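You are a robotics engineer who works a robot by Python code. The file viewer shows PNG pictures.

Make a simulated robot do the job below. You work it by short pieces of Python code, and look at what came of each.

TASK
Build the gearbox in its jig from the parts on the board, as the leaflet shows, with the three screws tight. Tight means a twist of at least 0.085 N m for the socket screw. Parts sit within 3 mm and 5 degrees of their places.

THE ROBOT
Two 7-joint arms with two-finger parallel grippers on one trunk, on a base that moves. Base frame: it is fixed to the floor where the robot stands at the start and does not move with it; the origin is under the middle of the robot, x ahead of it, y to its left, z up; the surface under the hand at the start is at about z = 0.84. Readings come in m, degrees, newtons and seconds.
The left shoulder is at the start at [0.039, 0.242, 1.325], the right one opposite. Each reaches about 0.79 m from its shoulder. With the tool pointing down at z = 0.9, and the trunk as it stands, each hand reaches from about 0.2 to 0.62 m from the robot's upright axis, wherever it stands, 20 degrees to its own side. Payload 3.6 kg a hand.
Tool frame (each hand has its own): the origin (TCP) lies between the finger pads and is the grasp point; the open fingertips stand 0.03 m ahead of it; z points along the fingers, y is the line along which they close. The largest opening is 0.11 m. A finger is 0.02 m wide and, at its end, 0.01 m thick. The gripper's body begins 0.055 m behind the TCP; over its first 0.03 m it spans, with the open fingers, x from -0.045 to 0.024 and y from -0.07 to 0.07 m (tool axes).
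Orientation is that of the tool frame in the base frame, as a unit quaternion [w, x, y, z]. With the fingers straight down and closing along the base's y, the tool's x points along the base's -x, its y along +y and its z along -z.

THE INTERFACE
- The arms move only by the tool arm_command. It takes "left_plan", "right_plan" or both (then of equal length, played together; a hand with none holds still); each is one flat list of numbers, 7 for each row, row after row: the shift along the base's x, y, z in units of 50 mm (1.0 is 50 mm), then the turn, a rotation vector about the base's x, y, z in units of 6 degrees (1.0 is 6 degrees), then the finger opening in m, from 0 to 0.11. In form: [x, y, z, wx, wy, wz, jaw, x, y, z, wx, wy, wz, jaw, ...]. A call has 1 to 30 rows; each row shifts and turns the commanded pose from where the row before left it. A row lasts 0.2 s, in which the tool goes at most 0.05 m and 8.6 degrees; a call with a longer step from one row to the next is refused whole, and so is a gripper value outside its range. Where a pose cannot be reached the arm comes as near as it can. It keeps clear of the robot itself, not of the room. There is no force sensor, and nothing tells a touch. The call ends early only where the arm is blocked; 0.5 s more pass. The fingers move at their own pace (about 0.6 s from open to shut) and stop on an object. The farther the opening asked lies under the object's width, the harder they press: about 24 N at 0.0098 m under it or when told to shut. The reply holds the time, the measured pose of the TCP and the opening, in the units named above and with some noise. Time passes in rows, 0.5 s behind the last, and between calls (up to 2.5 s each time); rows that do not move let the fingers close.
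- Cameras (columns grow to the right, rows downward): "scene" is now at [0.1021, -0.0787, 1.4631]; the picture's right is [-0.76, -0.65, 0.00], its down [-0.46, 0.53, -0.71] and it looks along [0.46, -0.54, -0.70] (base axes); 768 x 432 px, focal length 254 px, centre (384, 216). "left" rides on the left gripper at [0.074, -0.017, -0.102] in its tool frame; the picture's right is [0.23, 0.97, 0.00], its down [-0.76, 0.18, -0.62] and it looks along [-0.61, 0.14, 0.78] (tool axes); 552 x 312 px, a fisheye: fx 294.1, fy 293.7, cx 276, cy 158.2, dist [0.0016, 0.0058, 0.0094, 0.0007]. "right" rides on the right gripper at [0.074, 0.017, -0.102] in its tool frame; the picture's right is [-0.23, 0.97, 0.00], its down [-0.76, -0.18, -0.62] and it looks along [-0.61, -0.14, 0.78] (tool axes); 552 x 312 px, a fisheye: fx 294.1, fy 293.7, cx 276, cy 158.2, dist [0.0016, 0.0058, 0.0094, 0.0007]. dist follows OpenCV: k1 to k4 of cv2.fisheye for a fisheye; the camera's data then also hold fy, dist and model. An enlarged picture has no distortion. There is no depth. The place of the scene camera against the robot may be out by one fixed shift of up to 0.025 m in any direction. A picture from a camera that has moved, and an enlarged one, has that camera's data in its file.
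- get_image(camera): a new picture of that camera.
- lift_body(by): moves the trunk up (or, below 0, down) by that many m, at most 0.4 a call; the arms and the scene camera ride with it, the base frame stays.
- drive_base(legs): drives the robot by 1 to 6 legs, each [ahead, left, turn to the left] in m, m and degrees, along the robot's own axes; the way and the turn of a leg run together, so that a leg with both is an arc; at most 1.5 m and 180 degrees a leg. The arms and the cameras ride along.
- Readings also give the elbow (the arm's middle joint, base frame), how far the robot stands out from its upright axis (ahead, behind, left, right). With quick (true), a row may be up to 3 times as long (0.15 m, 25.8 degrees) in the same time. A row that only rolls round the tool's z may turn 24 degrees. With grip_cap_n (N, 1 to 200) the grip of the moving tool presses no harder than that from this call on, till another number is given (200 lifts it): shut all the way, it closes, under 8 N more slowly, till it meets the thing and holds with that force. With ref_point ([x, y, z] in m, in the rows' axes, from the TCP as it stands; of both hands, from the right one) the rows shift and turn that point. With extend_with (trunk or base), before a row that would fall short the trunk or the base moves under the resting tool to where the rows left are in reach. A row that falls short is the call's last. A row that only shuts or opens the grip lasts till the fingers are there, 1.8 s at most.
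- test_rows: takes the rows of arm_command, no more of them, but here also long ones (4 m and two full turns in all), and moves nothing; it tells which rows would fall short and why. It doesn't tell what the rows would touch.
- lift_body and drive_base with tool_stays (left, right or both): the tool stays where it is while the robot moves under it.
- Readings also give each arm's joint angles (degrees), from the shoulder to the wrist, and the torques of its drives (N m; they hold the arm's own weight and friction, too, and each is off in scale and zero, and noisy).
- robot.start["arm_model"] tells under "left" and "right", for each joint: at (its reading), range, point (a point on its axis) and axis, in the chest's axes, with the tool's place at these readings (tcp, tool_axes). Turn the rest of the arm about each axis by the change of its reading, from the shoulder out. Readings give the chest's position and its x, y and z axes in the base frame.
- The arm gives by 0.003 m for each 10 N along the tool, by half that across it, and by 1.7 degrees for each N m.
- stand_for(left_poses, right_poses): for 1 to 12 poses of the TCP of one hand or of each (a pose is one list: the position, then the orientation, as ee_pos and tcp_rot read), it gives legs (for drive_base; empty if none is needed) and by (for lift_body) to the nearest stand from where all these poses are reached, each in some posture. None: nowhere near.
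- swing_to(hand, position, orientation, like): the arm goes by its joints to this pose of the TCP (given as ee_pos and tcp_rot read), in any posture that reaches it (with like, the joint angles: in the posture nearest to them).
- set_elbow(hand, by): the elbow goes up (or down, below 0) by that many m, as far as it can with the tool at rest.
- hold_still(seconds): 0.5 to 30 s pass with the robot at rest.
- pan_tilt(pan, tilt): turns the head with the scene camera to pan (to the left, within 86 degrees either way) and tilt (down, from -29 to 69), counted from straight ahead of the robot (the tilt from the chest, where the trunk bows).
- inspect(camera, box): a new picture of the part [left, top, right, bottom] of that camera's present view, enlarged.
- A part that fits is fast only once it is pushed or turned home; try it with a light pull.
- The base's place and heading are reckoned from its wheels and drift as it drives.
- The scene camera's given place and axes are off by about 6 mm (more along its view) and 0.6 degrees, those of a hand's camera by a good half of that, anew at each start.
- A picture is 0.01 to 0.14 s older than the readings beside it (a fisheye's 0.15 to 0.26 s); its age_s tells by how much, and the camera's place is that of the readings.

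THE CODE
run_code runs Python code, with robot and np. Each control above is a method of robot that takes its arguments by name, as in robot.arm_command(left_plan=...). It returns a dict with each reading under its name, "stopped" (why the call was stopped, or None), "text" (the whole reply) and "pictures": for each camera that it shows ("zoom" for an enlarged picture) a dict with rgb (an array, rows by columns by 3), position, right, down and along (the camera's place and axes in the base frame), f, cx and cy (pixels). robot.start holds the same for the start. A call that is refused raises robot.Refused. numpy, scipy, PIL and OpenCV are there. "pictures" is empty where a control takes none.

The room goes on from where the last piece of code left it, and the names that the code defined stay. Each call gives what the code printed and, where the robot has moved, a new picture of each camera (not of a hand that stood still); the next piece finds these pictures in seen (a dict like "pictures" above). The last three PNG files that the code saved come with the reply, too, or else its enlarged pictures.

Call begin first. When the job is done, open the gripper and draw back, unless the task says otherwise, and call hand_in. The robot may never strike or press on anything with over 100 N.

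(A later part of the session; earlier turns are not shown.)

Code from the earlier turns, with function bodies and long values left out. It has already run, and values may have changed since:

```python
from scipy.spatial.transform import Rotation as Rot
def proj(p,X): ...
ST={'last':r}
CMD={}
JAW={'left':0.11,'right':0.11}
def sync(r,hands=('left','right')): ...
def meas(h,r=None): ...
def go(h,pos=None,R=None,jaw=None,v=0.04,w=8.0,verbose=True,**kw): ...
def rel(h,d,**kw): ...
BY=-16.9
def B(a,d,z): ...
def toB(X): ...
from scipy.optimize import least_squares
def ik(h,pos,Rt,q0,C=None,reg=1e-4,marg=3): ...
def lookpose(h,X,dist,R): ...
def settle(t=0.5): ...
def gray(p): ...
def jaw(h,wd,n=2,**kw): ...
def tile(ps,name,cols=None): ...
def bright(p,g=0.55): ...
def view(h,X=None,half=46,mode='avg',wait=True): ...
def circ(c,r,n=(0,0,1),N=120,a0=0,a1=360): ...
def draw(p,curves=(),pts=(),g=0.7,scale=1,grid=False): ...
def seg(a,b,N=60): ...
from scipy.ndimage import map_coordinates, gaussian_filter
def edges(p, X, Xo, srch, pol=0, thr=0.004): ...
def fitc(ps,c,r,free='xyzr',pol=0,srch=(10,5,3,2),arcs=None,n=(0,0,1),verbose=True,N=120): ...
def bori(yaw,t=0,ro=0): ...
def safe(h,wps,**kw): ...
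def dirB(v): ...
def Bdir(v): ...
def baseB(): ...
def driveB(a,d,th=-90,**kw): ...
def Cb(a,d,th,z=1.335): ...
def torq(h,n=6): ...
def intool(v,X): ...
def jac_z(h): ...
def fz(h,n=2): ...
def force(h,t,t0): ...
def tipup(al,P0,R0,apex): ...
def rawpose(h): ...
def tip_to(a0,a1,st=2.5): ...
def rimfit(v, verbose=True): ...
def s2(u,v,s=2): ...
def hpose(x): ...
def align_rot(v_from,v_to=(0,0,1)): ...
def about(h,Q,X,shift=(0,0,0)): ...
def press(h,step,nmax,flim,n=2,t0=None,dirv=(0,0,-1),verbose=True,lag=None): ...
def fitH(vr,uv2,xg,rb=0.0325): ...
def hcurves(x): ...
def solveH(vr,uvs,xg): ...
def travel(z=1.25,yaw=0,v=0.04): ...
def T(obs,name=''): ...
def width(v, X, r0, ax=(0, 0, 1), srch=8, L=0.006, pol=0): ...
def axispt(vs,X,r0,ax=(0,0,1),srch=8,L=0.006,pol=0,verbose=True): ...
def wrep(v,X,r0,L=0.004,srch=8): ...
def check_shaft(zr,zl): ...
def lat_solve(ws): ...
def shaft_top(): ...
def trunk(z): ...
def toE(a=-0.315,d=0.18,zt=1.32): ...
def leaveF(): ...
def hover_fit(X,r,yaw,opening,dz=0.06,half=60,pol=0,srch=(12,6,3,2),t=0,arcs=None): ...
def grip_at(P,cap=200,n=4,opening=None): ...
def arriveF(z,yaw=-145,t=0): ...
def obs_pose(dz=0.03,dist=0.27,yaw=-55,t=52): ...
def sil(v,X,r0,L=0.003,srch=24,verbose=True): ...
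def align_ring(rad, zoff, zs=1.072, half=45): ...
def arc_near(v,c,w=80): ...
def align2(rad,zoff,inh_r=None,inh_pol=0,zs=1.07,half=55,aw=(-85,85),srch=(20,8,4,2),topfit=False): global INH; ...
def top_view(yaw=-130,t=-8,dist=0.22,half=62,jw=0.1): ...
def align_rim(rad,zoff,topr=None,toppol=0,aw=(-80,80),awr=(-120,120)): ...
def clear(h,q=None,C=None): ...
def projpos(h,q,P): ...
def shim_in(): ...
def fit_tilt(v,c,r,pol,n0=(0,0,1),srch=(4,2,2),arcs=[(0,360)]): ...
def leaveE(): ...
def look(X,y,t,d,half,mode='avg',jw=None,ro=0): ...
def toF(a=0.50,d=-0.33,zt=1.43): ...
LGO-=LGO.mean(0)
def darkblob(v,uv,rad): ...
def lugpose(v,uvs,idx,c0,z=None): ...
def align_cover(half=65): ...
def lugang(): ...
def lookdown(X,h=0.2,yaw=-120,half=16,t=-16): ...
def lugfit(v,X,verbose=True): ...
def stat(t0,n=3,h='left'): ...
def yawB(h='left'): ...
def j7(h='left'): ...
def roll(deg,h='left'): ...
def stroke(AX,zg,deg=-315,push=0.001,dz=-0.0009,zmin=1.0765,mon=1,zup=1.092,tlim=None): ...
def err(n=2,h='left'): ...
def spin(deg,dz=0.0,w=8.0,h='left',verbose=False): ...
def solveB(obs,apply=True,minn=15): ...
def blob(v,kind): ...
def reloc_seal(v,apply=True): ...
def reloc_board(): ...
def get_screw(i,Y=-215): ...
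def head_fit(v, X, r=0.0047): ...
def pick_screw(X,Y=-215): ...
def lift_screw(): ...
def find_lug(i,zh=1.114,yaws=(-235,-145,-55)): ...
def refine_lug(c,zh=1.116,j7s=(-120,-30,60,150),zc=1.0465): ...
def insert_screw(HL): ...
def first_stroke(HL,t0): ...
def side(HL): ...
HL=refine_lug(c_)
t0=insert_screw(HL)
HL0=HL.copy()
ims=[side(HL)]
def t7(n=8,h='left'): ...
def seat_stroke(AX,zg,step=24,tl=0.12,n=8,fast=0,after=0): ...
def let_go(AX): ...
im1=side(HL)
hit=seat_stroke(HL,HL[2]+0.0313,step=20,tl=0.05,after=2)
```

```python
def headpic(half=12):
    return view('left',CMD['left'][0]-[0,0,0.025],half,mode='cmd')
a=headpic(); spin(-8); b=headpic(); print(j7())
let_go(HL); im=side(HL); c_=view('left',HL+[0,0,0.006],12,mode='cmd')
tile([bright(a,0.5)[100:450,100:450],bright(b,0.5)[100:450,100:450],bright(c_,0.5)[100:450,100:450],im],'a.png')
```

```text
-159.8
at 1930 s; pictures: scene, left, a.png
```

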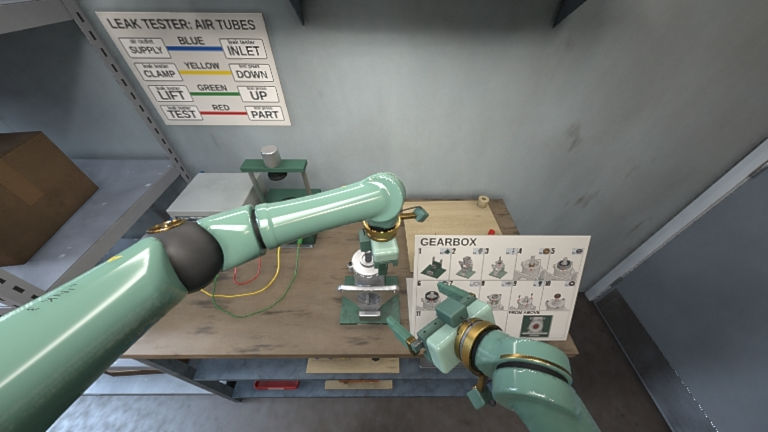

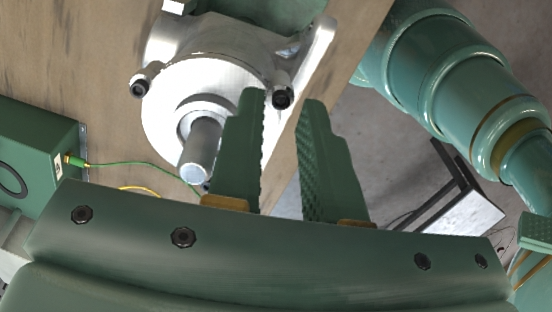

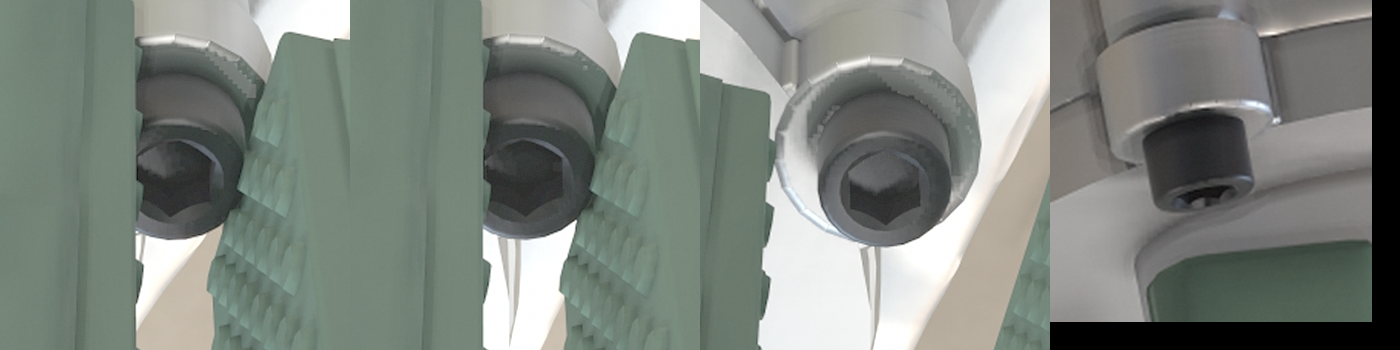

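```python
def refine_head(c,hz=0.007,zh=None,j7s=(-120,-30,60,150),first=True):
    # c: lug top; returns lug-top point on the head's axis
    zh=c[2]+0.052 if zh is None else zh; X=c+[0,0,hz]
    go('left',np.r_[c[:2],zh+0.006],v=0.008,verbose=False); VV=[]; cs=[]
    for k,j in enumerate(j7s):
        roll(j-j7())
        if k: rel('left',[0,0,0.003],verbose=False)
        go('left',np.r_[c[:2],zh],v=0.003,verbose=False)
        v=view('left',X,16,mode='cmd'); VV.append(v); ck=headfit2(v,X); cs.append(ck); print(round(yawB()),j7(),np.round(dirB(ck-X)*1000,2),np.round(intool(v,ck)*1000,2),np.round(dirB(meas('left')[0]-CMD['left'][0])*1000,1))
    m=np.mean(cs,0); xm=np.mean([intool(v,ck)[0]-intool(v,m)[0] for v,ck in zip(VV,cs)]); m[2]-=xm*(zh-X[2]+0.0937)/0.0678
    print('mean',np.round(dirB(m-X)*1000,2),'head top',round(m[2],4))
    tile([draw(v,[circ(ck,0.0047)],g=0.7)[100:450,100:450] for v,ck in zip(VV,cs)],'a.png',cols=4); return m
def headfit2(v,X,r=0.0047,rng=0.003):
    # coarse search: dark inside the head's outline, brighter just outside; then edge fit
    g=gaussian_filter(np.log(gray(v).astype(float)+0.03*gray(v).max()),1.0); best=None
    a=np.degrees(np.arctan2(*(X-v['position'])[[1,0]]))
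    A=np.radians(a+np.linspace(-95,95,40)); U=np.c_[np.cos(A),np.sin(A),0*A]
    for dx in np.arange(-rng,rng,0.00025):
        for dy in np.arange(-rng,rng,0.00025):
            c=X+[dx,dy,0]; pi=proj(v,c+U*(r-0.0003)); po=proj(v,c+U*(r+0.0004))
            s=np.mean(np.clip(map_coordinates(g,po.T[::-1],order=1)-map_coordinates(g,pi.T[::-1],order=1),-0.3,0.6))
            if best is None or s>best[0]: best=(s,c)
    c,_=fitc(v,best[1],r,free='xy',srch=(4,3,2),verbose=False); return c
def lugX(i,ref,iref): return ref+Bdir(LGO[i]-LGO[iref])
rel('left',[0,0,0.04],v=0.015,verbose=False); roll(-120-j7())
L1=lugX(1,HL0,0); safe('left',[(np.r_[L1[:2],CMD['left'][0][2]],None)],v=0.02,verbose=False)
m=refine_head(L1)
```

```text
55 -120.8 [-0.19  0.44  0.  ] [ 0.47 -0.09 45.  ] [0.9 0.8 0.2]
146 -31.4 [0.68 0.21 0.  ] [ 0.68 -0.21 45.  ] [ 0.1  0.7 -0.2]
-123 59.0 [ 0.31 -0.47  0.  ] [ 0.56  0.   45.  ] [-0.  -0.1  0.1]
-32 148.3 [-0.2   0.22  0.  ] [ 0.06 -0.29 45.  ] [ 0.2  0.4 -0.6]
mean [ 0.15  0.1  -0.91] head top 1.0526
at 1946 s; pictures: scene, left, a.png
```

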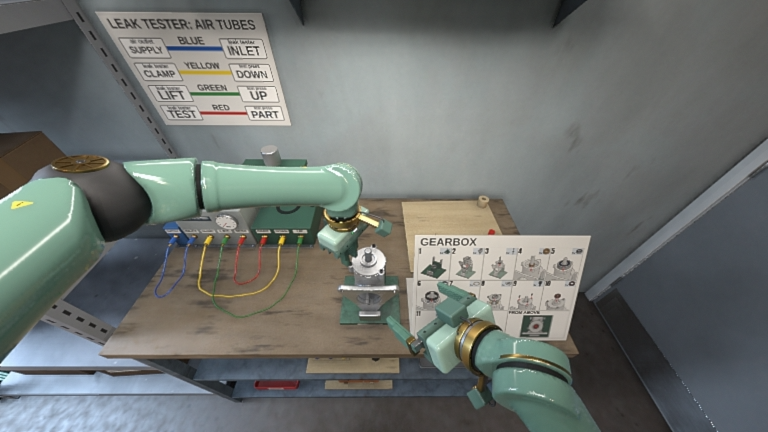

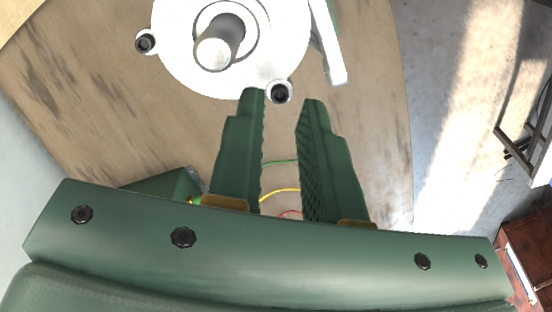

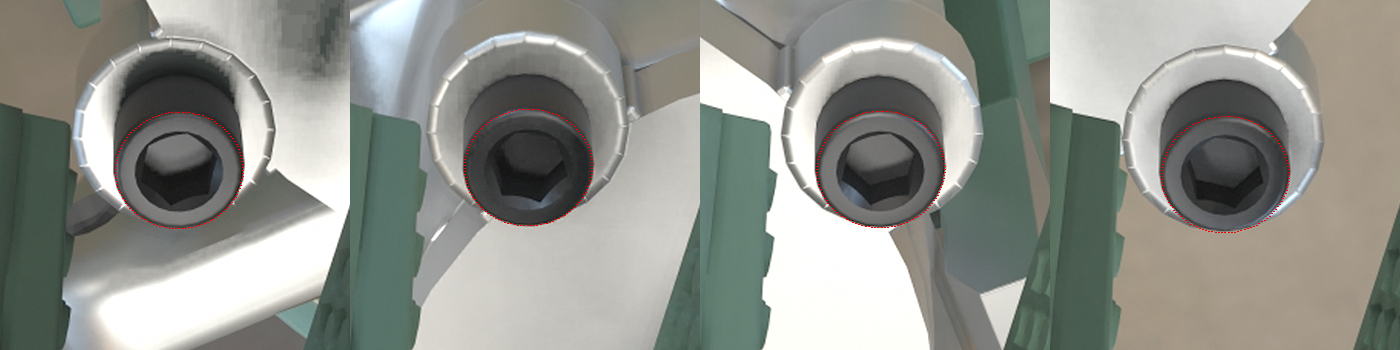

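```python
def hexpts(c,ang,af=0.005,N=14,trim=0.12):
    Rr=af/np.sqrt(3); V=[c+Rr*np.array([np.cos(np.radians(ang+60*k)),np.sin(np.radians(ang+60*k)),0]) for k in range(7)]
    s=np.linspace(trim,1-trim,N)[:,None]; return np.concatenate([V[k]*(1-s)+V[k+1]*s for k in range(6)])
def hexfit(vs,cs,af=0.005,dz=0.0003):
    # world angle of a corner, mod 60
    vs=vs if isinstance(vs,list) else [vs]; cs=cs if isinstance(cs,list) else [cs]; A=np.arange(0,60,1.0); S=np.zeros(len(A))
    for v,c in zip(vs,cs):
        g=gaussian_filter(np.log(gray(v).astype(float)+0.02*gray(v).max()),1.2); c=c-[0,0,dz]
        for i,a in enumerate(A):
            pi=proj(v,hexpts(c,a,af-0.0004)); po=proj(v,hexpts(c,a,af+0.0004))
            S[i]+=np.mean(map_coordinates(g,po.T[::-1],order=1)-map_coordinates(g,pi.T[::-1],order=1))
    z=np.sum((S-S.mean())*np.exp(1j*np.radians(6*A))); return (np.degrees(np.angle(z))/6)%60,abs(z)/len(A)
def hexlook(X):
    v=view('left',X,12,mode='cmd'); c=headfit2(v,X,rng=0.002); a,s=hexfit(v,c); print('hex',round(a,1),round(s,3),'x in tool',np.round(intool(v,c)*1000,2))
    return a,draw(v,[hexpts(c-[0,0,0.0003],a,N=8,trim=0)],g=0.5)[100:450,100:450]
def hand_seat(m,n=2):
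    AX=np.r_[m[:2],1.046]; ims=[]; a,im=hexlook(m); ims.append(im)
    for k in range(n):
        roll(158-j7()); go('left',np.r_[AX[:2],AX[2]+0.046],v=0.003,verbose=False); go('left',np.r_[AX[:2],AX[2]+0.0315],v=0.003,verbose=False,jaw=0.018)
        jaw('left',0.0,3,grip_cap_n=200); spin(-300,-0.0003); print('z',meas('left')[0][2],'grip',ST['last']['left_grip_width'],ST['last']['left_joint torques'][6]); let_go(AX)
        a,im=hexlook(np.r_[m[:2],1.052]); ims.append(im)
    tile(ims+[side(AX)],'a.png')
hand_seat(m,3); M1=m.copy()
```

```text
hex 43.0 0.029 x in tool [-0.26 -0.13 45.91]
z 1.078 grip 0.0091 -0.02
hex 40.4 0.039 x in tool [-0.42 -0.61 40.  ]
z 1.0768 grip 0.0087 0.06
hex 34.8 0.043 x in tool [-0.41 -0.53 40.  ]
z 1.0773 grip 0.0087 -0.01
hex 30.6 0.039 x in tool [-0.57 -0.41 40.  ]
at 1995 s; pictures: scene, left, a.png
```

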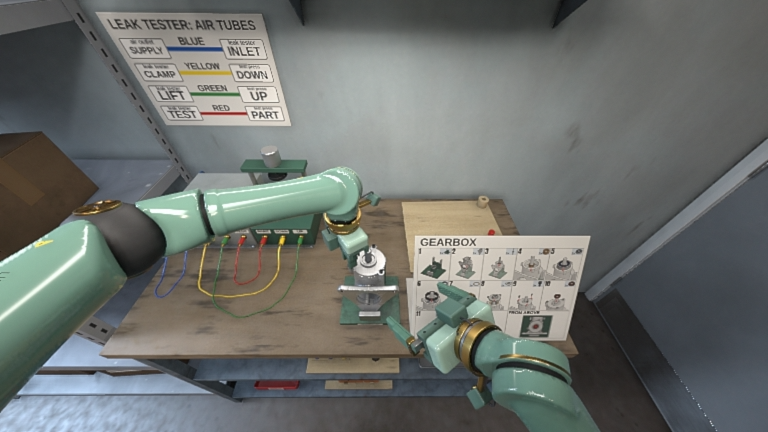

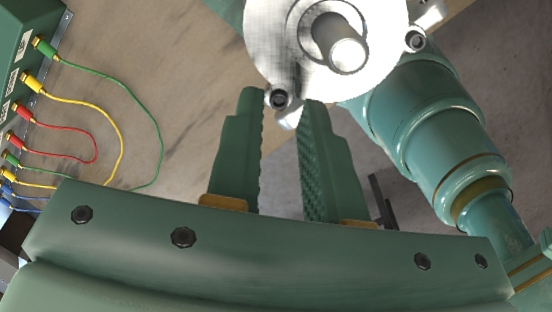

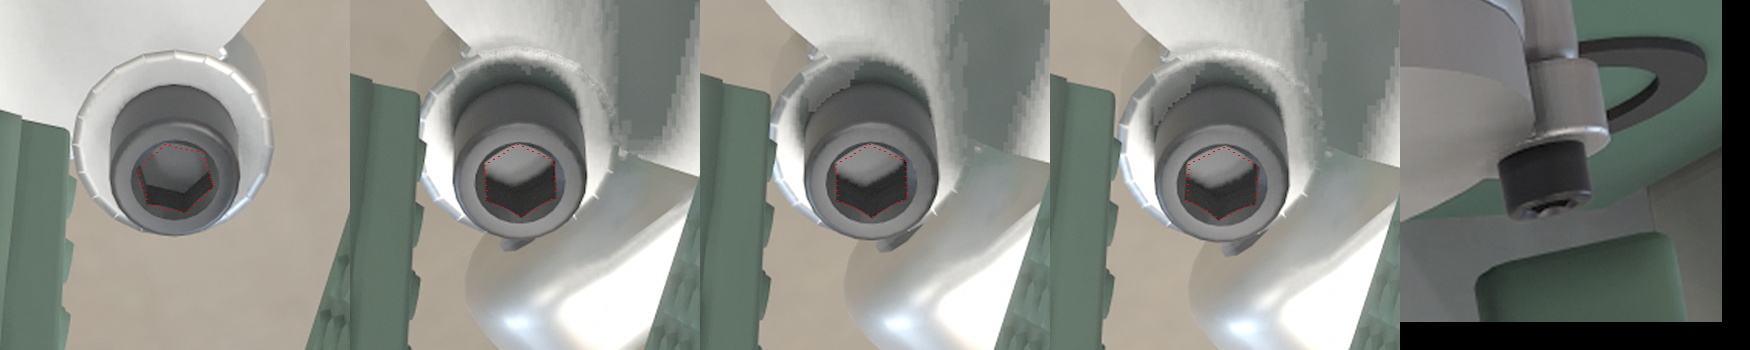

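```python
rel('left',[0,0,0.05],v=0.015,verbose=False); roll(-120-j7())
L2=lugX(2,HL0,0); safe('left',[(np.r_[L2[:2],CMD['left'][0][2]],None)],v=0.02,verbose=False)
m=refine_head(L2); M2=m.copy()
def hand_seat(m,n=2,deg=-310):
    AX=np.r_[m[:2],1.046]; ims=[]; a,im=hexlook(m); ims.append(im)
    for k in range(n):
        roll(158-j7()); go('left',np.r_[AX[:2],AX[2]+0.046],v=0.003,verbose=False); go('left',np.r_[AX[:2],AX[2]+0.0315],v=0.003,verbose=False,jaw=0.018)
        jaw('left',0.0,3,grip_cap_n=200); spin(deg,-0.0003); print('z',meas('left')[0][2],'grip',ST['last']['left_grip_width'],ST['last']['left_joint torques'][6]); let_go(AX)
        a,im=hexlook(np.r_[m[:2],1.052]); ims.append(im)
    tile(ims+[side(AX)],'b.png')
if np.linalg.norm((m-L2)[:2])<0.002 and abs(m[2]-1.053)<0.002: hand_seat(m,3,-270)
```

```text
67 -121.1 [-0.15  0.12  0.  ] [ 0.17  0.09 45.  ] [ 0.2 -0.   0.4]
158 -31.6 [0.24 0.09 0.  ] [ 0.26 -0.01 45.  ] [ 0.2  2.6 -0.6]
-110 57.9 [ 0.39 -0.28  0.  ] [ 0.4   0.26 45.  ] [ 0.1  1.3 -0.3]
-18 144.7 [ 0.11 -0.24  0.  ] [-0.03  0.26 45.  ] [-1.4  0.8  0.1]
mean [ 0.15 -0.08 -0.42] head top 1.0531
hex 9.4 0.016 x in tool [-0.27  0.31 45.42]
z 1.0776 grip 0.0086 -0.02
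hex 0.3 0.03 x in tool [-0.84  1.27 40.  ]
z 1.0762 grip 0.0089 -0.02
hex 50.5 0.023 x in tool [-0.89  0.95 40.  ]
z 1.0771 grip 0.0088 0.2
hex 42.8 0.019 x in tool [ 0.17  0.19 40.  ]
at 2057 s; pictures: scene, left, a.png, b.png
```

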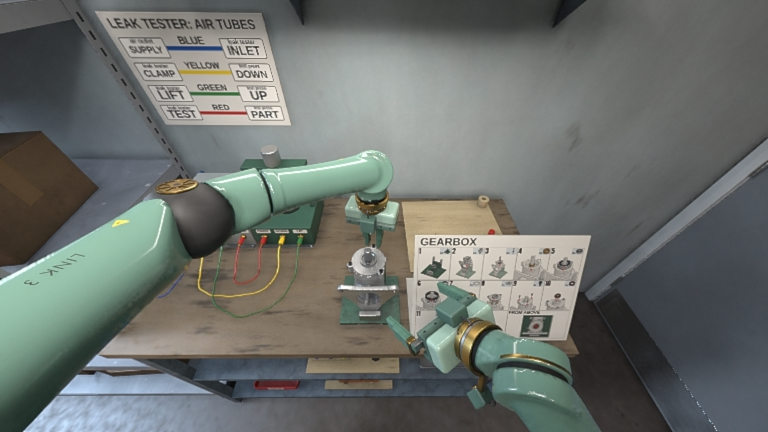

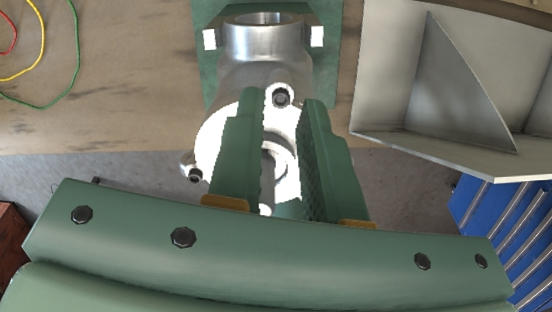

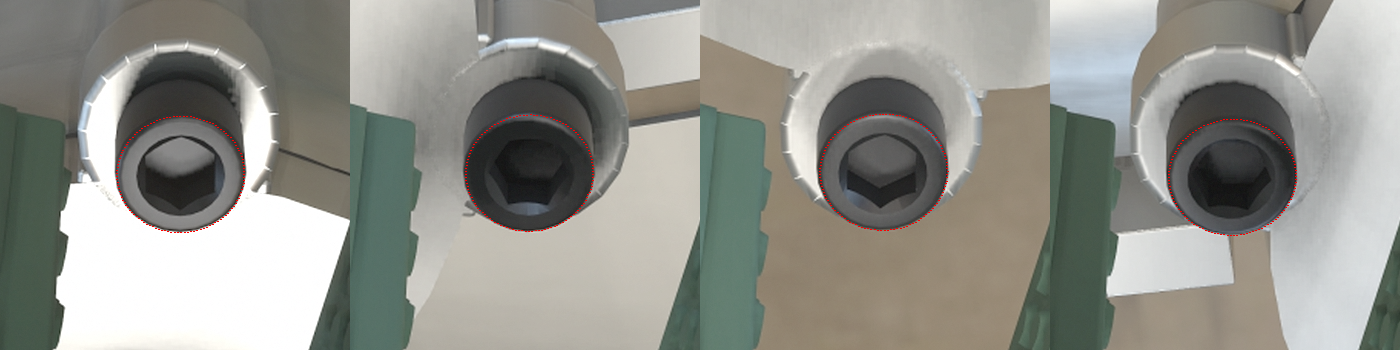

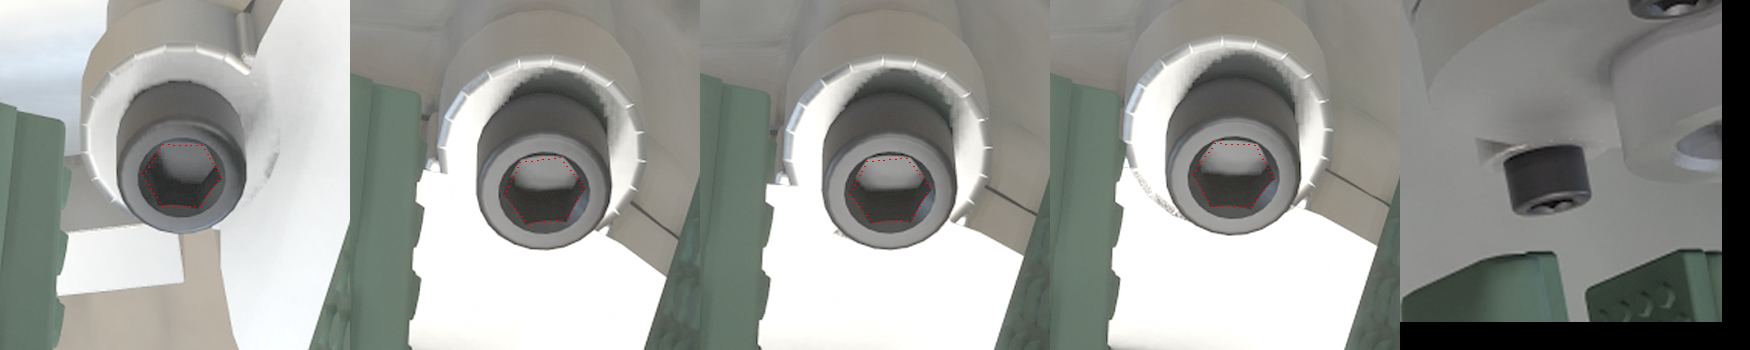

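```python
rel('left',[0,0,0.06],v=0.02,verbose=False); roll(40-j7()); print(yawB(),err())
ok=leaveF() and toE(); print(ok, baseB())
if ok:
    JAW['left']=0.11; jaw('left',0.11,2); v=reloc_board(); print(ST['last']['left_joint angles'],clear('left'))
    XK=B(0.125,0.30,0.858)
    for y,t,d in [(-90,-15,0.36),(-180,25,0.24),(-180,0,0.28),(-215,25,0.24),(-215,5,0.26)]:
        w_=lookpose('left',XK,d,bori(y,t)); q=np.array(ST['last']['left_joint angles']); q[6]+=y+90; q,e=ik('left',w_[0],w_[1],q); print(y,t,d,np.round(toB(w_[0]),3),np.round(q),round(e,4),clear('left',q))
```

```text
-137.0999999999999 (array([-0.1,  1.3, -1.1]), array([-0.26,  0.01, -0.28]))
reloc n 558 shift mm [2.9 4.8] yaw 0.41 med px 0.72
base in bench [ -0.1068  -0.4713 -90.6499]
True [ -0.3163   0.1876 -90.2499]
seal off [ 0.8 -3.6  0. ]
[27.7, 111.4, -47.5, 108.4, 132.5, -95.2, 31.1] {'leaf': 0.172, 'il': 0, 'wall': 0.087, 'iw': 20, 'elbow': array([0.22, 0.21, 1.41]), 'shelf': 0.156}
-90 -15 0.36 [0.125 0.302 1.107] [ 24. 134. -62. 141. 124. -65.  28.] 0.0123 {'leaf': 0.1, 'il': 34, 'wall': 0.2, 'iw': 20, 'elbow': array([0.17, 0.17, 1.51]), 'shelf': 0.137}
-180 25 0.24 [0.197 0.307 0.967] [  37.  113.  -97.  107.  149.  -47. -122.] 0.0 {'leaf': 0.059, 'il': 31, 'wall': 0.221, 'iw': 30, 'elbow': array([0.22, 0.18, 1.39]), 'shelf': 0.199}
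-180 0 0.28 [0.159 0.305 1.025] [ 25. 127. -83. 139.  80. -33. -55.] 0.0 {'leaf': 0.035, 'il': 31, 'wall': 0.223, 'iw': 30, 'elbow': array([0.19, 0.18, 1.47]), 'shelf': 0.156}
-215 25 0.24 [0.18  0.347 0.967] [  24.  105.  -74.  108.  134.  -62. -123.] 0.0 {'leaf': 0.12, 'il': 31, 'wall': 0.168, 'iw': 20, 'elbow': array([0.23, 0.22, 1.37]), 'shelf': 0.184}
-215 5 0.26 [0.154 0.327 1.003] [ 31. 119. -82. 133.  92. -43. -95.] 0.0 {'leaf': 0.072, 'il': 31, 'wall': 0.206, 'iw': 30, 'elbow': array([0.21, 0.18, 1.43]), 'shelf': 0.175}
at 2089 s; pictures: scene, right, left, 3075_zoom.png, 3086_zoom.png
```

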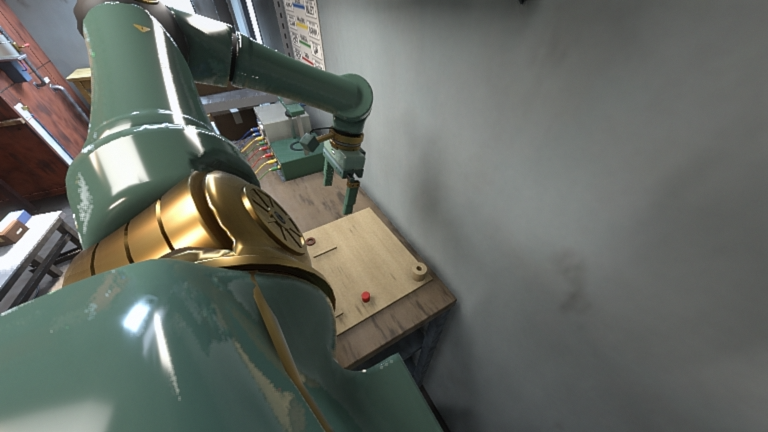

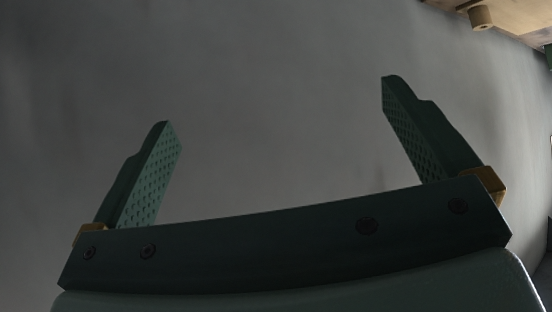

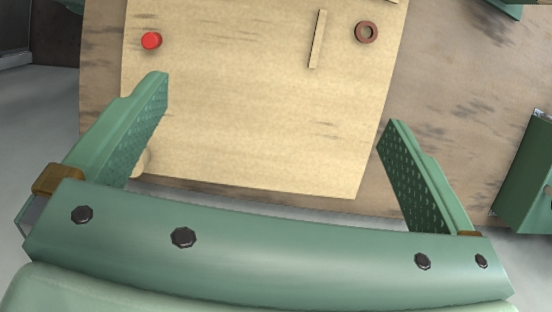

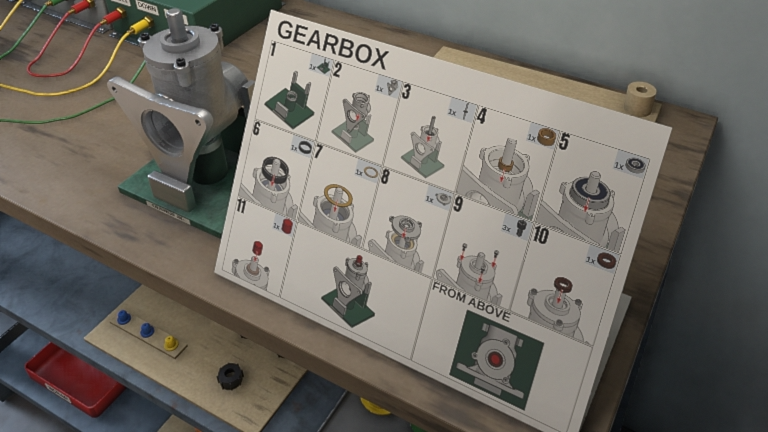

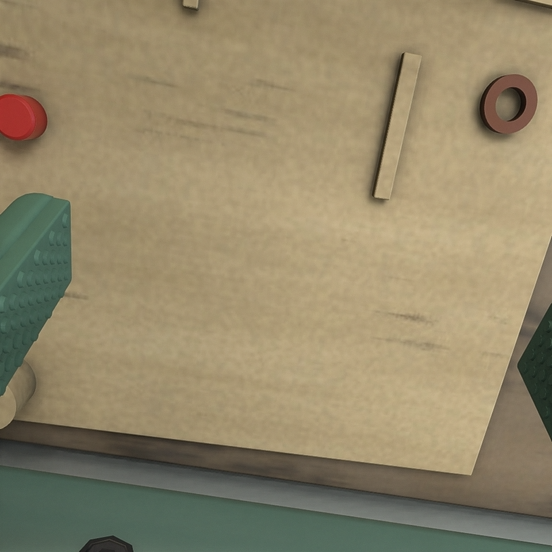

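```python
ok=driveB(-0.385,0.18,tool_stays='left'); sync(ST['last']); print(ok,baseB(),ST['last']['left_joint angles'],clear('left'))
k1=look(XK,-90,-15,0.35,70)
r=safe('left',[(B(0.2,0.38,1.09),bori(-120,5)),(B(0.2,0.36,1.04),bori(-190,20))],v=0.03,verbose=False); print(ST['last']['left_joint angles'],clear('left'))
k2=look(XK,-215,25,0.23,75)
tile([bright(k,0.7) for k in (k1,k2) if k],'a.png')
```

```text
True [ -0.382    0.1776 -89.9499] [25.9, 106.1, -44.4, 91.7, 134.0, -101.5, 22.0] {'leaf': 0.182, 'il': 3, 'wall': 0.086, 'iw': 20, 'elbow': array([0.16, 0.21, 1.39]), 'shelf': 0.171}
[0.126 0.303 1.097] [36.6, 129.5, -70.1, 131.2, 121.8, -74.8, 24.7] {'leaf': 0.095, 'il': 34, 'wall': 0.211, 'iw': 20, 'elbow': array([0.11, 0.13, 1.47]), 'shelf': 0.178}
[70.4, 112.2, -95.8, 96.1, 140.1, -86.9, -99.9] {'leaf': 0.094, 'il': 31, 'wall': 0.166, 'iw': 30, 'elbow': array([0.16, 0.13, 1.35]), 'shelf': 0.238}
[0.174 0.343 0.96 ] [69.2, 102.0, -108.2, 92.5, 135.4, -80.7, -123.7] {'leaf': 0.109, 'il': 15, 'wall': 0.174, 'iw': 20, 'elbow': array([0.17, 0.18, 1.32]), 'shelf': 0.236}
at 2099 s; pictures: scene, right, left, a.png
```

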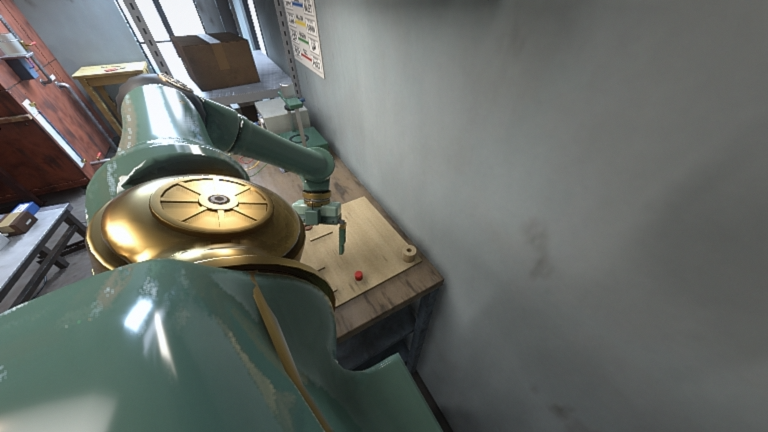

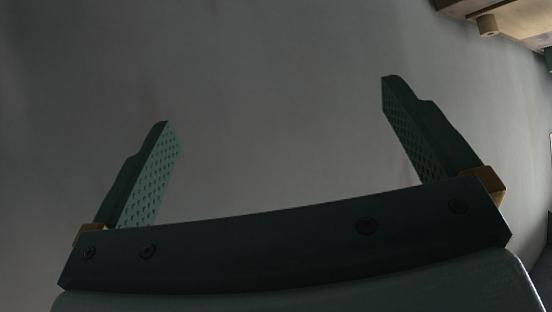

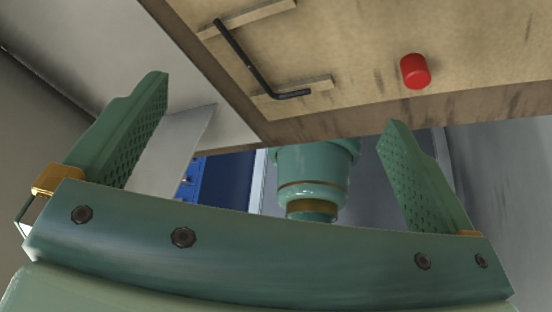

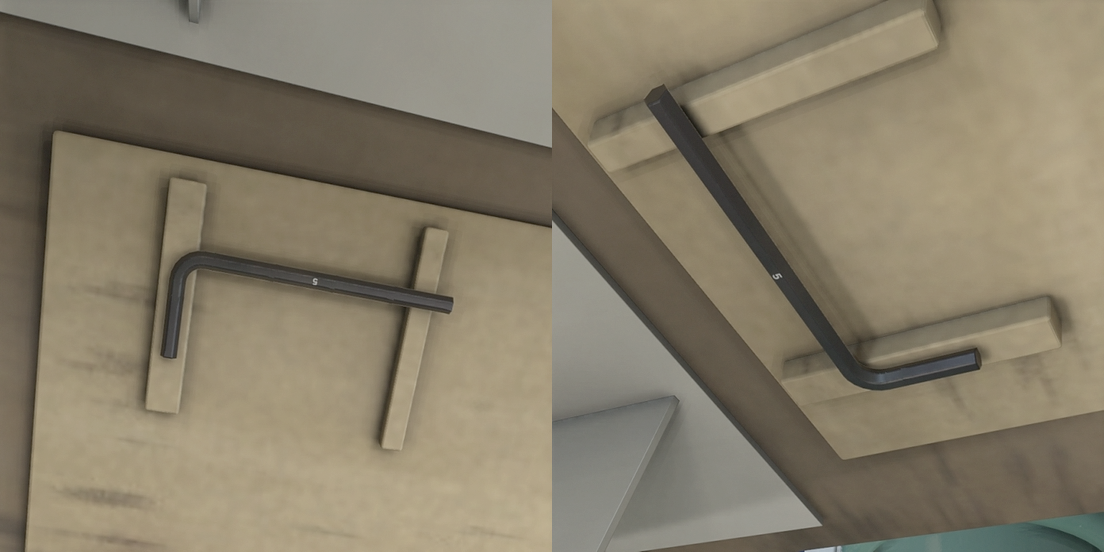

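```python
K5=T([(k1,314.5,282),(k2,224,277)],'5')
KE=T([(k1,452.5,305),(k2,103,96)],'long end')
KS=T([(k1,169,358),(k2,426,360)],'short end')
T([(k1,146,409),(k2,510,346)],'bar1 corner'); T([(k1,178,413),(k2,508,316)],'bar1 corner b')
T([(k1,381,448),(k2,386,47)],'bar2 corner'); T([(k1,401,450),(k2,371,12)],'bar2 corner b')
T([(k1,55,131),(k2,292,459)],'board corner')
def keypts(C,u,s,Ll,Ls,rb=0.0075):
    a=np.radians(np.linspace(0,90,20))[:,None]
    return np.concatenate([seg(C+u*rb,C+u*Ll),C+rb*(u+s)-rb*(np.cos(a)*s+np.sin(a)*u),seg(C+s*rb,C+s*Ls,30)])
u=KE-(K5-[0,0,0.0025]); u[2]=0; u/=np.linalg.norm(u); s=np.array([u[1],-u[0],0]); zc=K5[2]-0.0025
C=K5+u*((KS-K5)@u); C[2]=zc
print('C',np.round(toB(C),4),'u',np.round(dirB(u),3),'Ll',(KE-C)@u,'Ls',(KS-C)@s)
tile([draw(k,[keypts(C,u,s,(KE-C)@u,(KS-C)@s)],g=0.7) for k in (k1,k2)],'a.png')
```

```text
5 [0.1341 0.2901 0.8619] [0.2, 0.2]
long end [0.1812 0.2881 0.8595] [0.29, 0.29]
short end [0.0912 0.3247 0.8598] [0.09, 0.09]
bar1 corner [0.0859 0.3446 0.8559] [0.09, 0.09]
bar1 corner b [0.0964 0.3452 0.855 ] [1.41, 1.41]
bar2 corner [0.1702 0.3413 0.8561] [0.1, 0.1]
bar2 corner b [0.1773 0.3407 0.8563] [0.17, 0.17]
board corner [0.0437 0.2643 0.8475] [0.36, 0.36]
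C [0.0898 0.292  0.8594] u [ 0.999 -0.043  0.   ] Ll 0.09154495400990904 Ls 0.032772927064721805
at 2099 s; pictures: a.png
```

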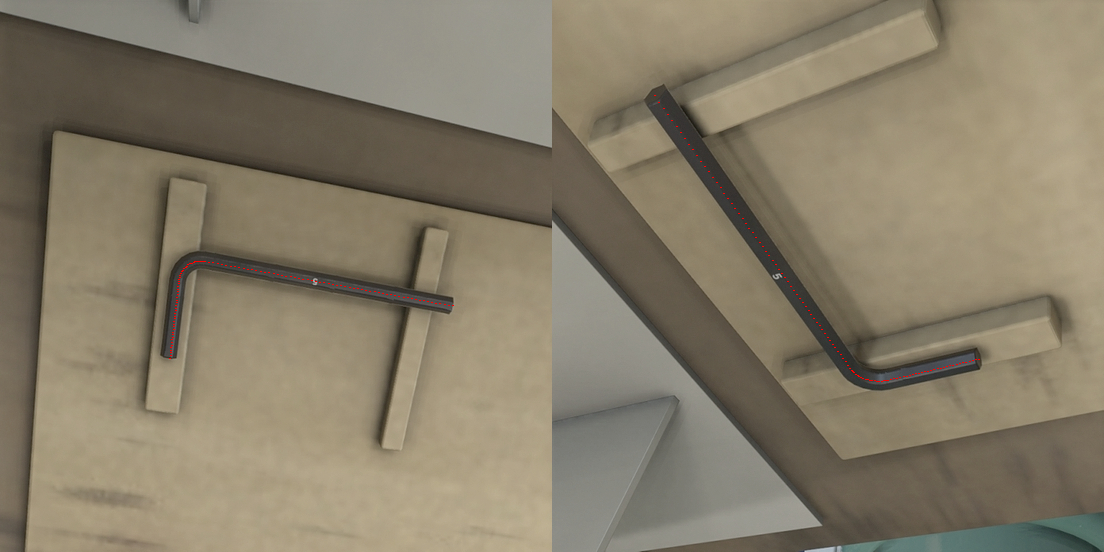

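```python
KCB=toB(C); KUB=dirB(u); LL,LS=0.0915,0.0328
kyaw=np.degrees(np.arctan2(u[1],u[0]))-BY; print('key yaw in bench',kyaw)
TK=28; UL=0.062; ZK=0.0255
RK=bori(-180+kyaw,TK); G=C+u*UL; PK=G-RK.apply([0,0,ZK])
print(np.round(dirB(RK.apply([0,1,0])),3),np.round(dirB(s),3))
for dz in (0.05,0):
    q,e=ik('left',PK+[0,0,dz],RK,ST['last']['left_joint angles']); print(np.round(q),round(e,4),clear('left',q))
r=safe('left',[(PK+[0,0,0.08],RK),(PK+[0,0,0.035],RK)],v=0.02,jaw=0.025,verbose=False); go('left',PK+[0,0,0.03],v=0.003); print(clear('left'))
k3=view('left',C+u*0.04,70,mode='cmd')
tile([draw(k3,[keypts(C,u,s,LL,LS)],g=0.7),bright(k3['full'],0.7)],'a.png')
```

```text
key yaw in bench 2.470370567696996
[ 0.043  0.999 -0.   ] [0.043 0.999 0.   ]
[  71.  109. -124.   93.  149.  -60. -120.] 0.0 {'leaf': 0.032, 'il': 17, 'wall': 0.241, 'iw': 30, 'elbow': array([0.16, 0.14, 1.33]), 'shelf': 0.242}
[  72.   99. -136.   85.  161.  -51. -134.] 0.0 {'leaf': 0.024, 'il': 16, 'wall': 0.241, 'iw': 30, 'elbow': array([0.17, 0.19, 1.31]), 'shelf': 0.24}
left t=2101.9 pos=[ 0.4812 -0.4232  0.9134] err_mm=[0.9 0.5 1.5] rot_err=[ 0.19 -0.09 -0.02] grip=0.0248 q=[75.2, 106.7, -130.3, 89.9, 149.7, -57.9, -122.7] stop=None
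{'leaf': 0.024, 'il': 17, 'wall': 0.243, 'iw': 30, 'elbow': array([0.16, 0.15, 1.32]), 'shelf': 0.243}
at 2102 s; pictures: scene, left, a.png
```

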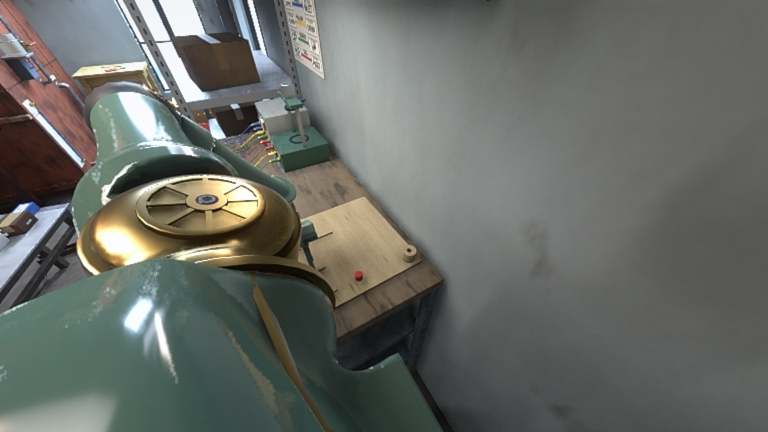

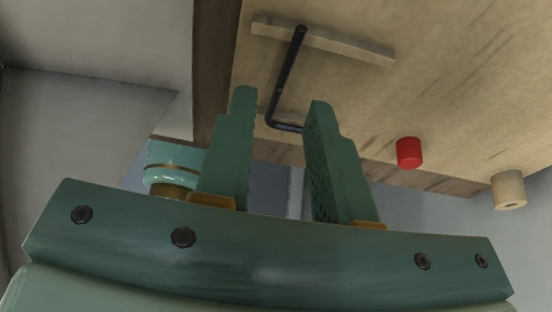

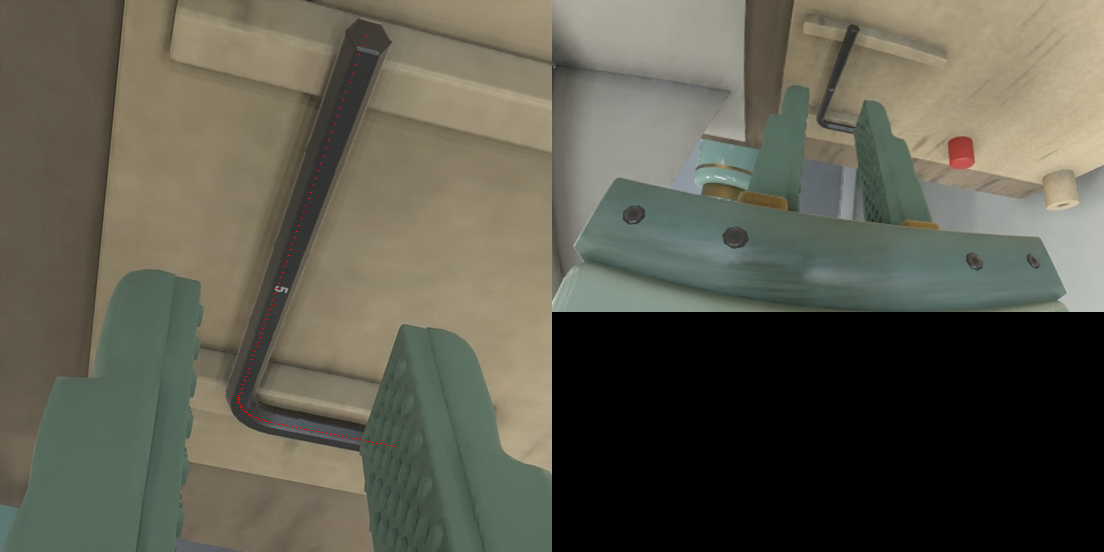

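```python
r=robot.set_elbow(hand='left',by=0.04); ST['last']=r; print(r['left_joint angles'],clear('left'),err())
q,e=ik('left',PK,RK,ST['last']['left_joint angles']); print(np.round(q),round(e,4),clear('left',q))
go('left',PK+[0,0,0.016],v=0.004); print(clear('left'))
k3=view('left',C+u*0.05,70,mode='cmd'); C_=C+[0,0,-0.002]
tile([draw(k3,[keypts(C_,u,s,LL,LS)],g=0.7),bright(k3['full'],0.7)],'a.png')
```

```text
[56.3, 103.1, -118.5, 89.8, 158.6, -52.8, -130.8] {'leaf': 0.031, 'il': 17, 'wall': 0.243, 'iw': 30, 'elbow': array([0.17, 0.17, 1.34]), 'shelf': 0.233} (array([ 0.7, -0.3,  1.7]), array([ 0.21,  0.04, -0.02]))
[  73.   98. -138.   84.  161.  -51. -134.] 0.0 {'leaf': 0.024, 'il': 16, 'wall': 0.241, 'iw': 30, 'elbow': array([0.17, 0.19, 1.31]), 'shelf': 0.239}
left t=2105.4 pos=[ 0.4799 -0.4206  0.8993] err_mm=[-0.4  3.1  1.4] rot_err=[ 0.22 -0.09  0.09] grip=0.0248 q=[57.1, 100.4, -121.9, 87.7, 161.4, -50.8, -134.3] stop=None
{'leaf': 0.028, 'il': 17, 'wall': 0.244, 'iw': 30, 'elbow': array([0.17, 0.18, 1.33]), 'shelf': 0.234}
at 2106 s; pictures: scene, left, a.png
```

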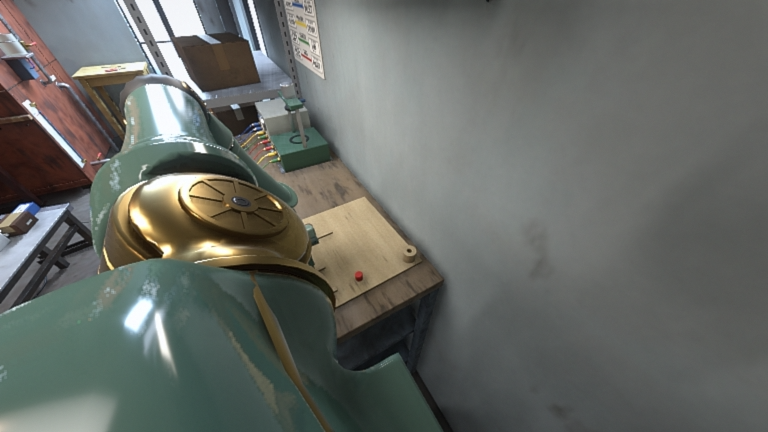

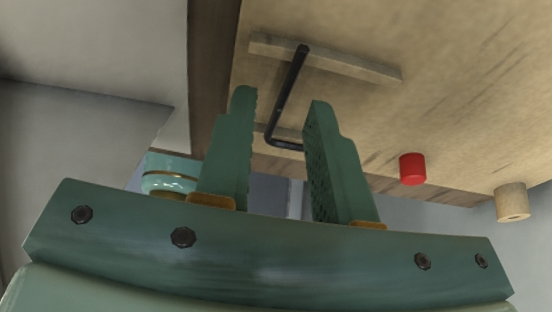

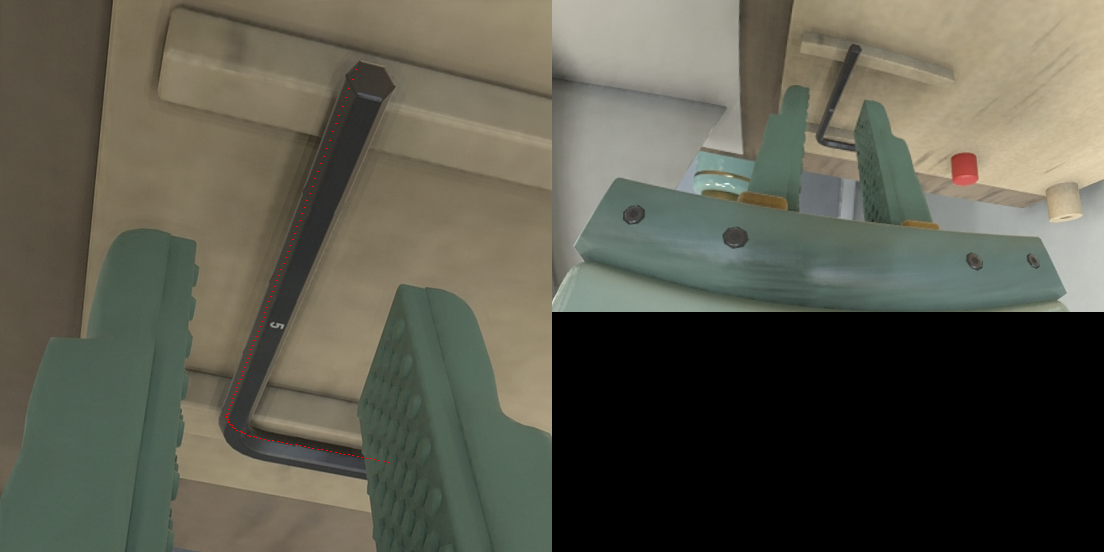

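```python
def keysil(v,C,Q,rl=(0.012,0.089),rs=(0.010,0.031),n=(36,14),LLx=None):
    # Q columns: u (long arm), s (short arm), n.  Silhouette points and outward twins
    u,s,nn=Q[:,0],Q[:,1],Q[:,2]; A=[];O=[]; Rr=0.005/np.sqrt(3); ang=np.radians(np.arange(6)*60)
    for ax,inp,rg,N in ((u,s,rl,n[0]),(s,u,rs,n[1])):
        if rg is None: continue
        V=Rr*(np.cos(ang)[:,None]*inp+np.sin(ang)[:,None]*nn)
        for t in np.linspace(rg[0],rg[1],N):
            X=C+ax*t; w=np.cross(ax,X-v['position']); w/=np.linalg.norm(w)
            for sg in (1,-1):
                Y=X+V[np.argmax(V@w*sg)]; A.append(Y); O.append(Y+w*sg*0.0005)
    return np.array(A),np.array(O)
def keyfit(vs,C,Q,free=(0,1,2,3,4,5),srch=(14,7,4,2),pts=(),pol=1,rng=None,verbose=True,prior=0.15):
    vs=vs if isinstance(vs,list) else [vs]; rng=rng or [{}]*len(vs); free=list(free); C=C.copy(); Q=Q.copy(); C0=C.copy(); Q0=Q.copy()
    def mv(y):
        x=np.zeros(6); x[free]=y; return C+Q@x[:3]*1e-3,Q@Rot.from_rotvec(x[3:],degrees=True).as_matrix()
    for s_ in srch:
        E=[edges(v,*keysil(v,C,Q,**g),s_,pol) for v,g in zip(vs,rng)]
        def f(y,ret=False):
            c,q=mv(y); o=[np.sum((proj(v,keysil(v,c,q,**g)[0])-e[0])*e[1],1)[e[2]] for v,g,e in zip(vs,rng,E)]
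            o2=[2*(proj(v,c+q@np.array(k))[0]-np.array(uv)) for v,k,uv in pts]
            return (o,o2) if ret else np.concatenate(o+o2+[prior*y])
        so=least_squares(f,np.zeros(len(free)),loss='cauchy',f_scale=max(1,s_/4),diff_step=None,x_scale=1.0,jac='3-point'); o,o2=f(so.x,True); C,Q=mv(so.x)
    if verbose: print('key moved',np.round(Q0.T@(C-C0)*1000,2),'rot',np.round(Rot.from_matrix(Q0.T@Q).as_rotvec(degrees=True),2),'med',[round(float(np.median(np.abs(k))),2) for k in o],[len(k) for k in o],[np.round(k/2,1) for k in o2])
    return C,Q
def keydraw(v,C,Q,g=0.6):
    ang=np.radians(np.arange(0,361,60)); Rr=0.005/np.sqrt(3); H=[]
    for c_,a in ((C+Q[:,0]*LL,Q[:,1]),(C+Q[:,1]*LS,Q[:,0])):
        V=[c_+Rr*(np.cos(t)*a+np.sin(t)*Q[:,2]) for t in ang]; H+=[seg(V[i],V[i+1],5) for i in range(6)]
    return draw(v,[keysil(v,C,Q)[0],np.concatenate(H)],g=g)
QK=np.c_[u,s,np.cross(u,s)]
for pol in (1,-1):
    Cf,Qf=keyfit(k3,C_+s*0.002,QK,free=(0,1,2,5),pts=[(k3,(LL,0,0),(370,80))],pol=pol,rng=[dict(rs=(0.01,0.026))])
    if pol==1: Cf1,Qf1=Cf,Qf
tile([keydraw(k3,Cf1,Qf1),keydraw(k3,Cf,Qf)],'a.png')
```

```text
key moved [-34.59   2.75  15.67] rot [0.   0.   0.26] med [0.12] [84] [array([-39.2,  92.7])]
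key moved [ 7.42 -1.19 -3.66] rot [0.   0.   0.28] med [0.14] [70] [array([ 14.8, -34.9])]
at 2106 s; pictures: a.png
```

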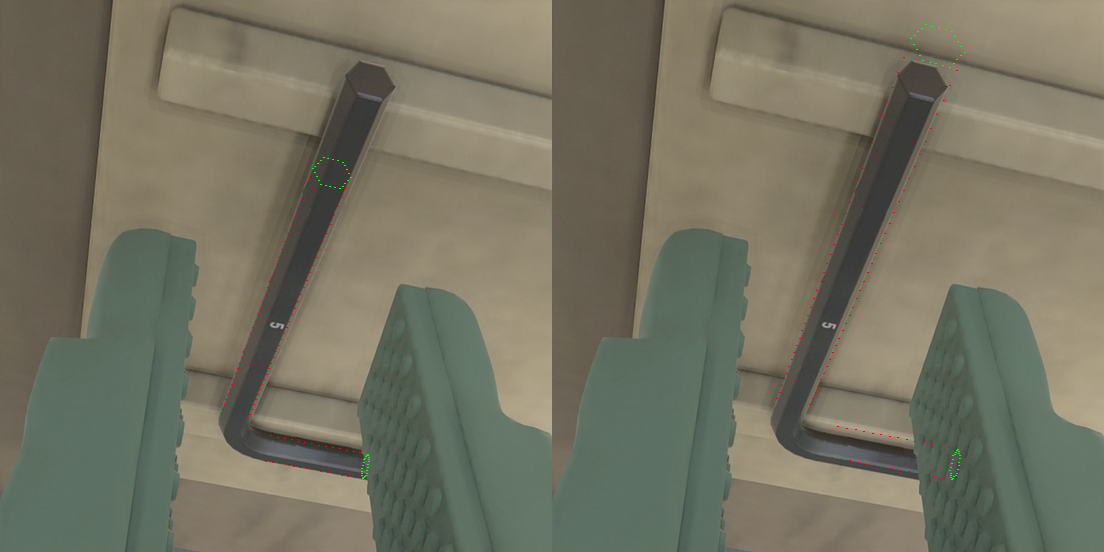

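```python
def ptfit(pts,C,Q,free=(0,1,2,3,4,5),prior=0.05):
    free=list(free)
    def mv(y):
        x=np.zeros(6); x[free]=y; return C+Q@x[:3]*1e-3,Q@Rot.from_rotvec(x[3:],degrees=True).as_matrix()
    def f(y):
        c,q=mv(y); return np.concatenate([proj(v,c+q@np.array(k))[0]-np.array(uv) for v,k,uv in pts]+[prior*y])
    so=least_squares(f,np.zeros(len(free)),jac='3-point'); print('moved',np.round(so.x,2),'res',np.round(so.fun[:2*len(pts)],1)); return mv(so.x)
U5=(K5-C)@u; print(U5, QK[:,2])
Cf,Qf=ptfit([(k3,(LL,0,0),(370,80)),(k3,(U5,0,0.0025*np.sign(QK[2,2])),(277,326))],C,QK,free=(0,1,2,5),prior=0.3)
PK2=Cf+Qf[:,0]*UL-RK.apply([0,0,ZK]); print(np.round(dirB(PK2-PK)*1000,1))
tile([keydraw(k3,Cf,Qf)],'a.png')
```

```text
0.04437930951970696 [ 0. -0. -1.]
moved [ 0.79  1.7   0.12 -0.08] res [ 0.  0. -0. -0.]
[ 0.9  1.6 -0.1]
at 2106 s; pictures: a.png
```

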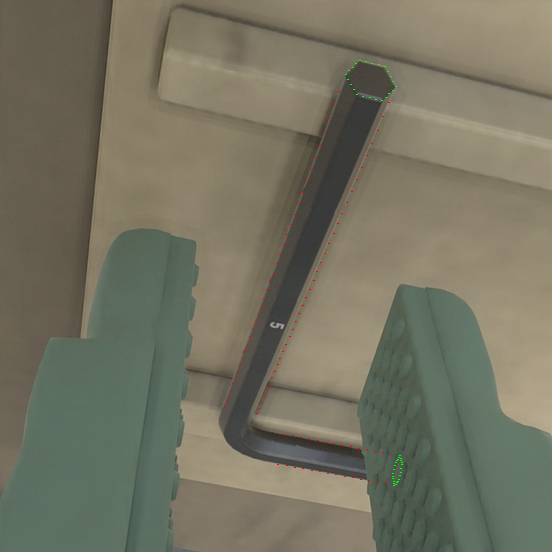

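```python
go('left',PK2+[0,0,0.008],v=0.003,verbose=False); t0=torq('left',3)
hit=press('left',0.002,4,4,t0=t0); print(hit,clear('left'))
k4=view('left',Cf+Qf[:,0]*0.055,70,mode='cmd')
tile([keydraw(k4,Cf,Qf),bright(k4['full'],0.7)],'a.png')
```

```text
0.8878 err [-0.3 -2.6  1.9] F [ 0.2 -0.1 -2.1]
0.8858 err [-1.  -1.8  1.6] F [-0.1 -0.6  1.2]
0.8838 err [-1.5 -1.2  2.3] F [ 0.  -0.5  1.3]
0.8818 err [-0.5 -0.9  1.4] F [ 0.2 -0.2  0.7]
False {'leaf': 0.028, 'il': 16, 'wall': 0.242, 'iw': 30, 'elbow': array([0.17, 0.2 , 1.31]), 'shelf': 0.235}
at 2115 s; pictures: scene, left, a.png
```

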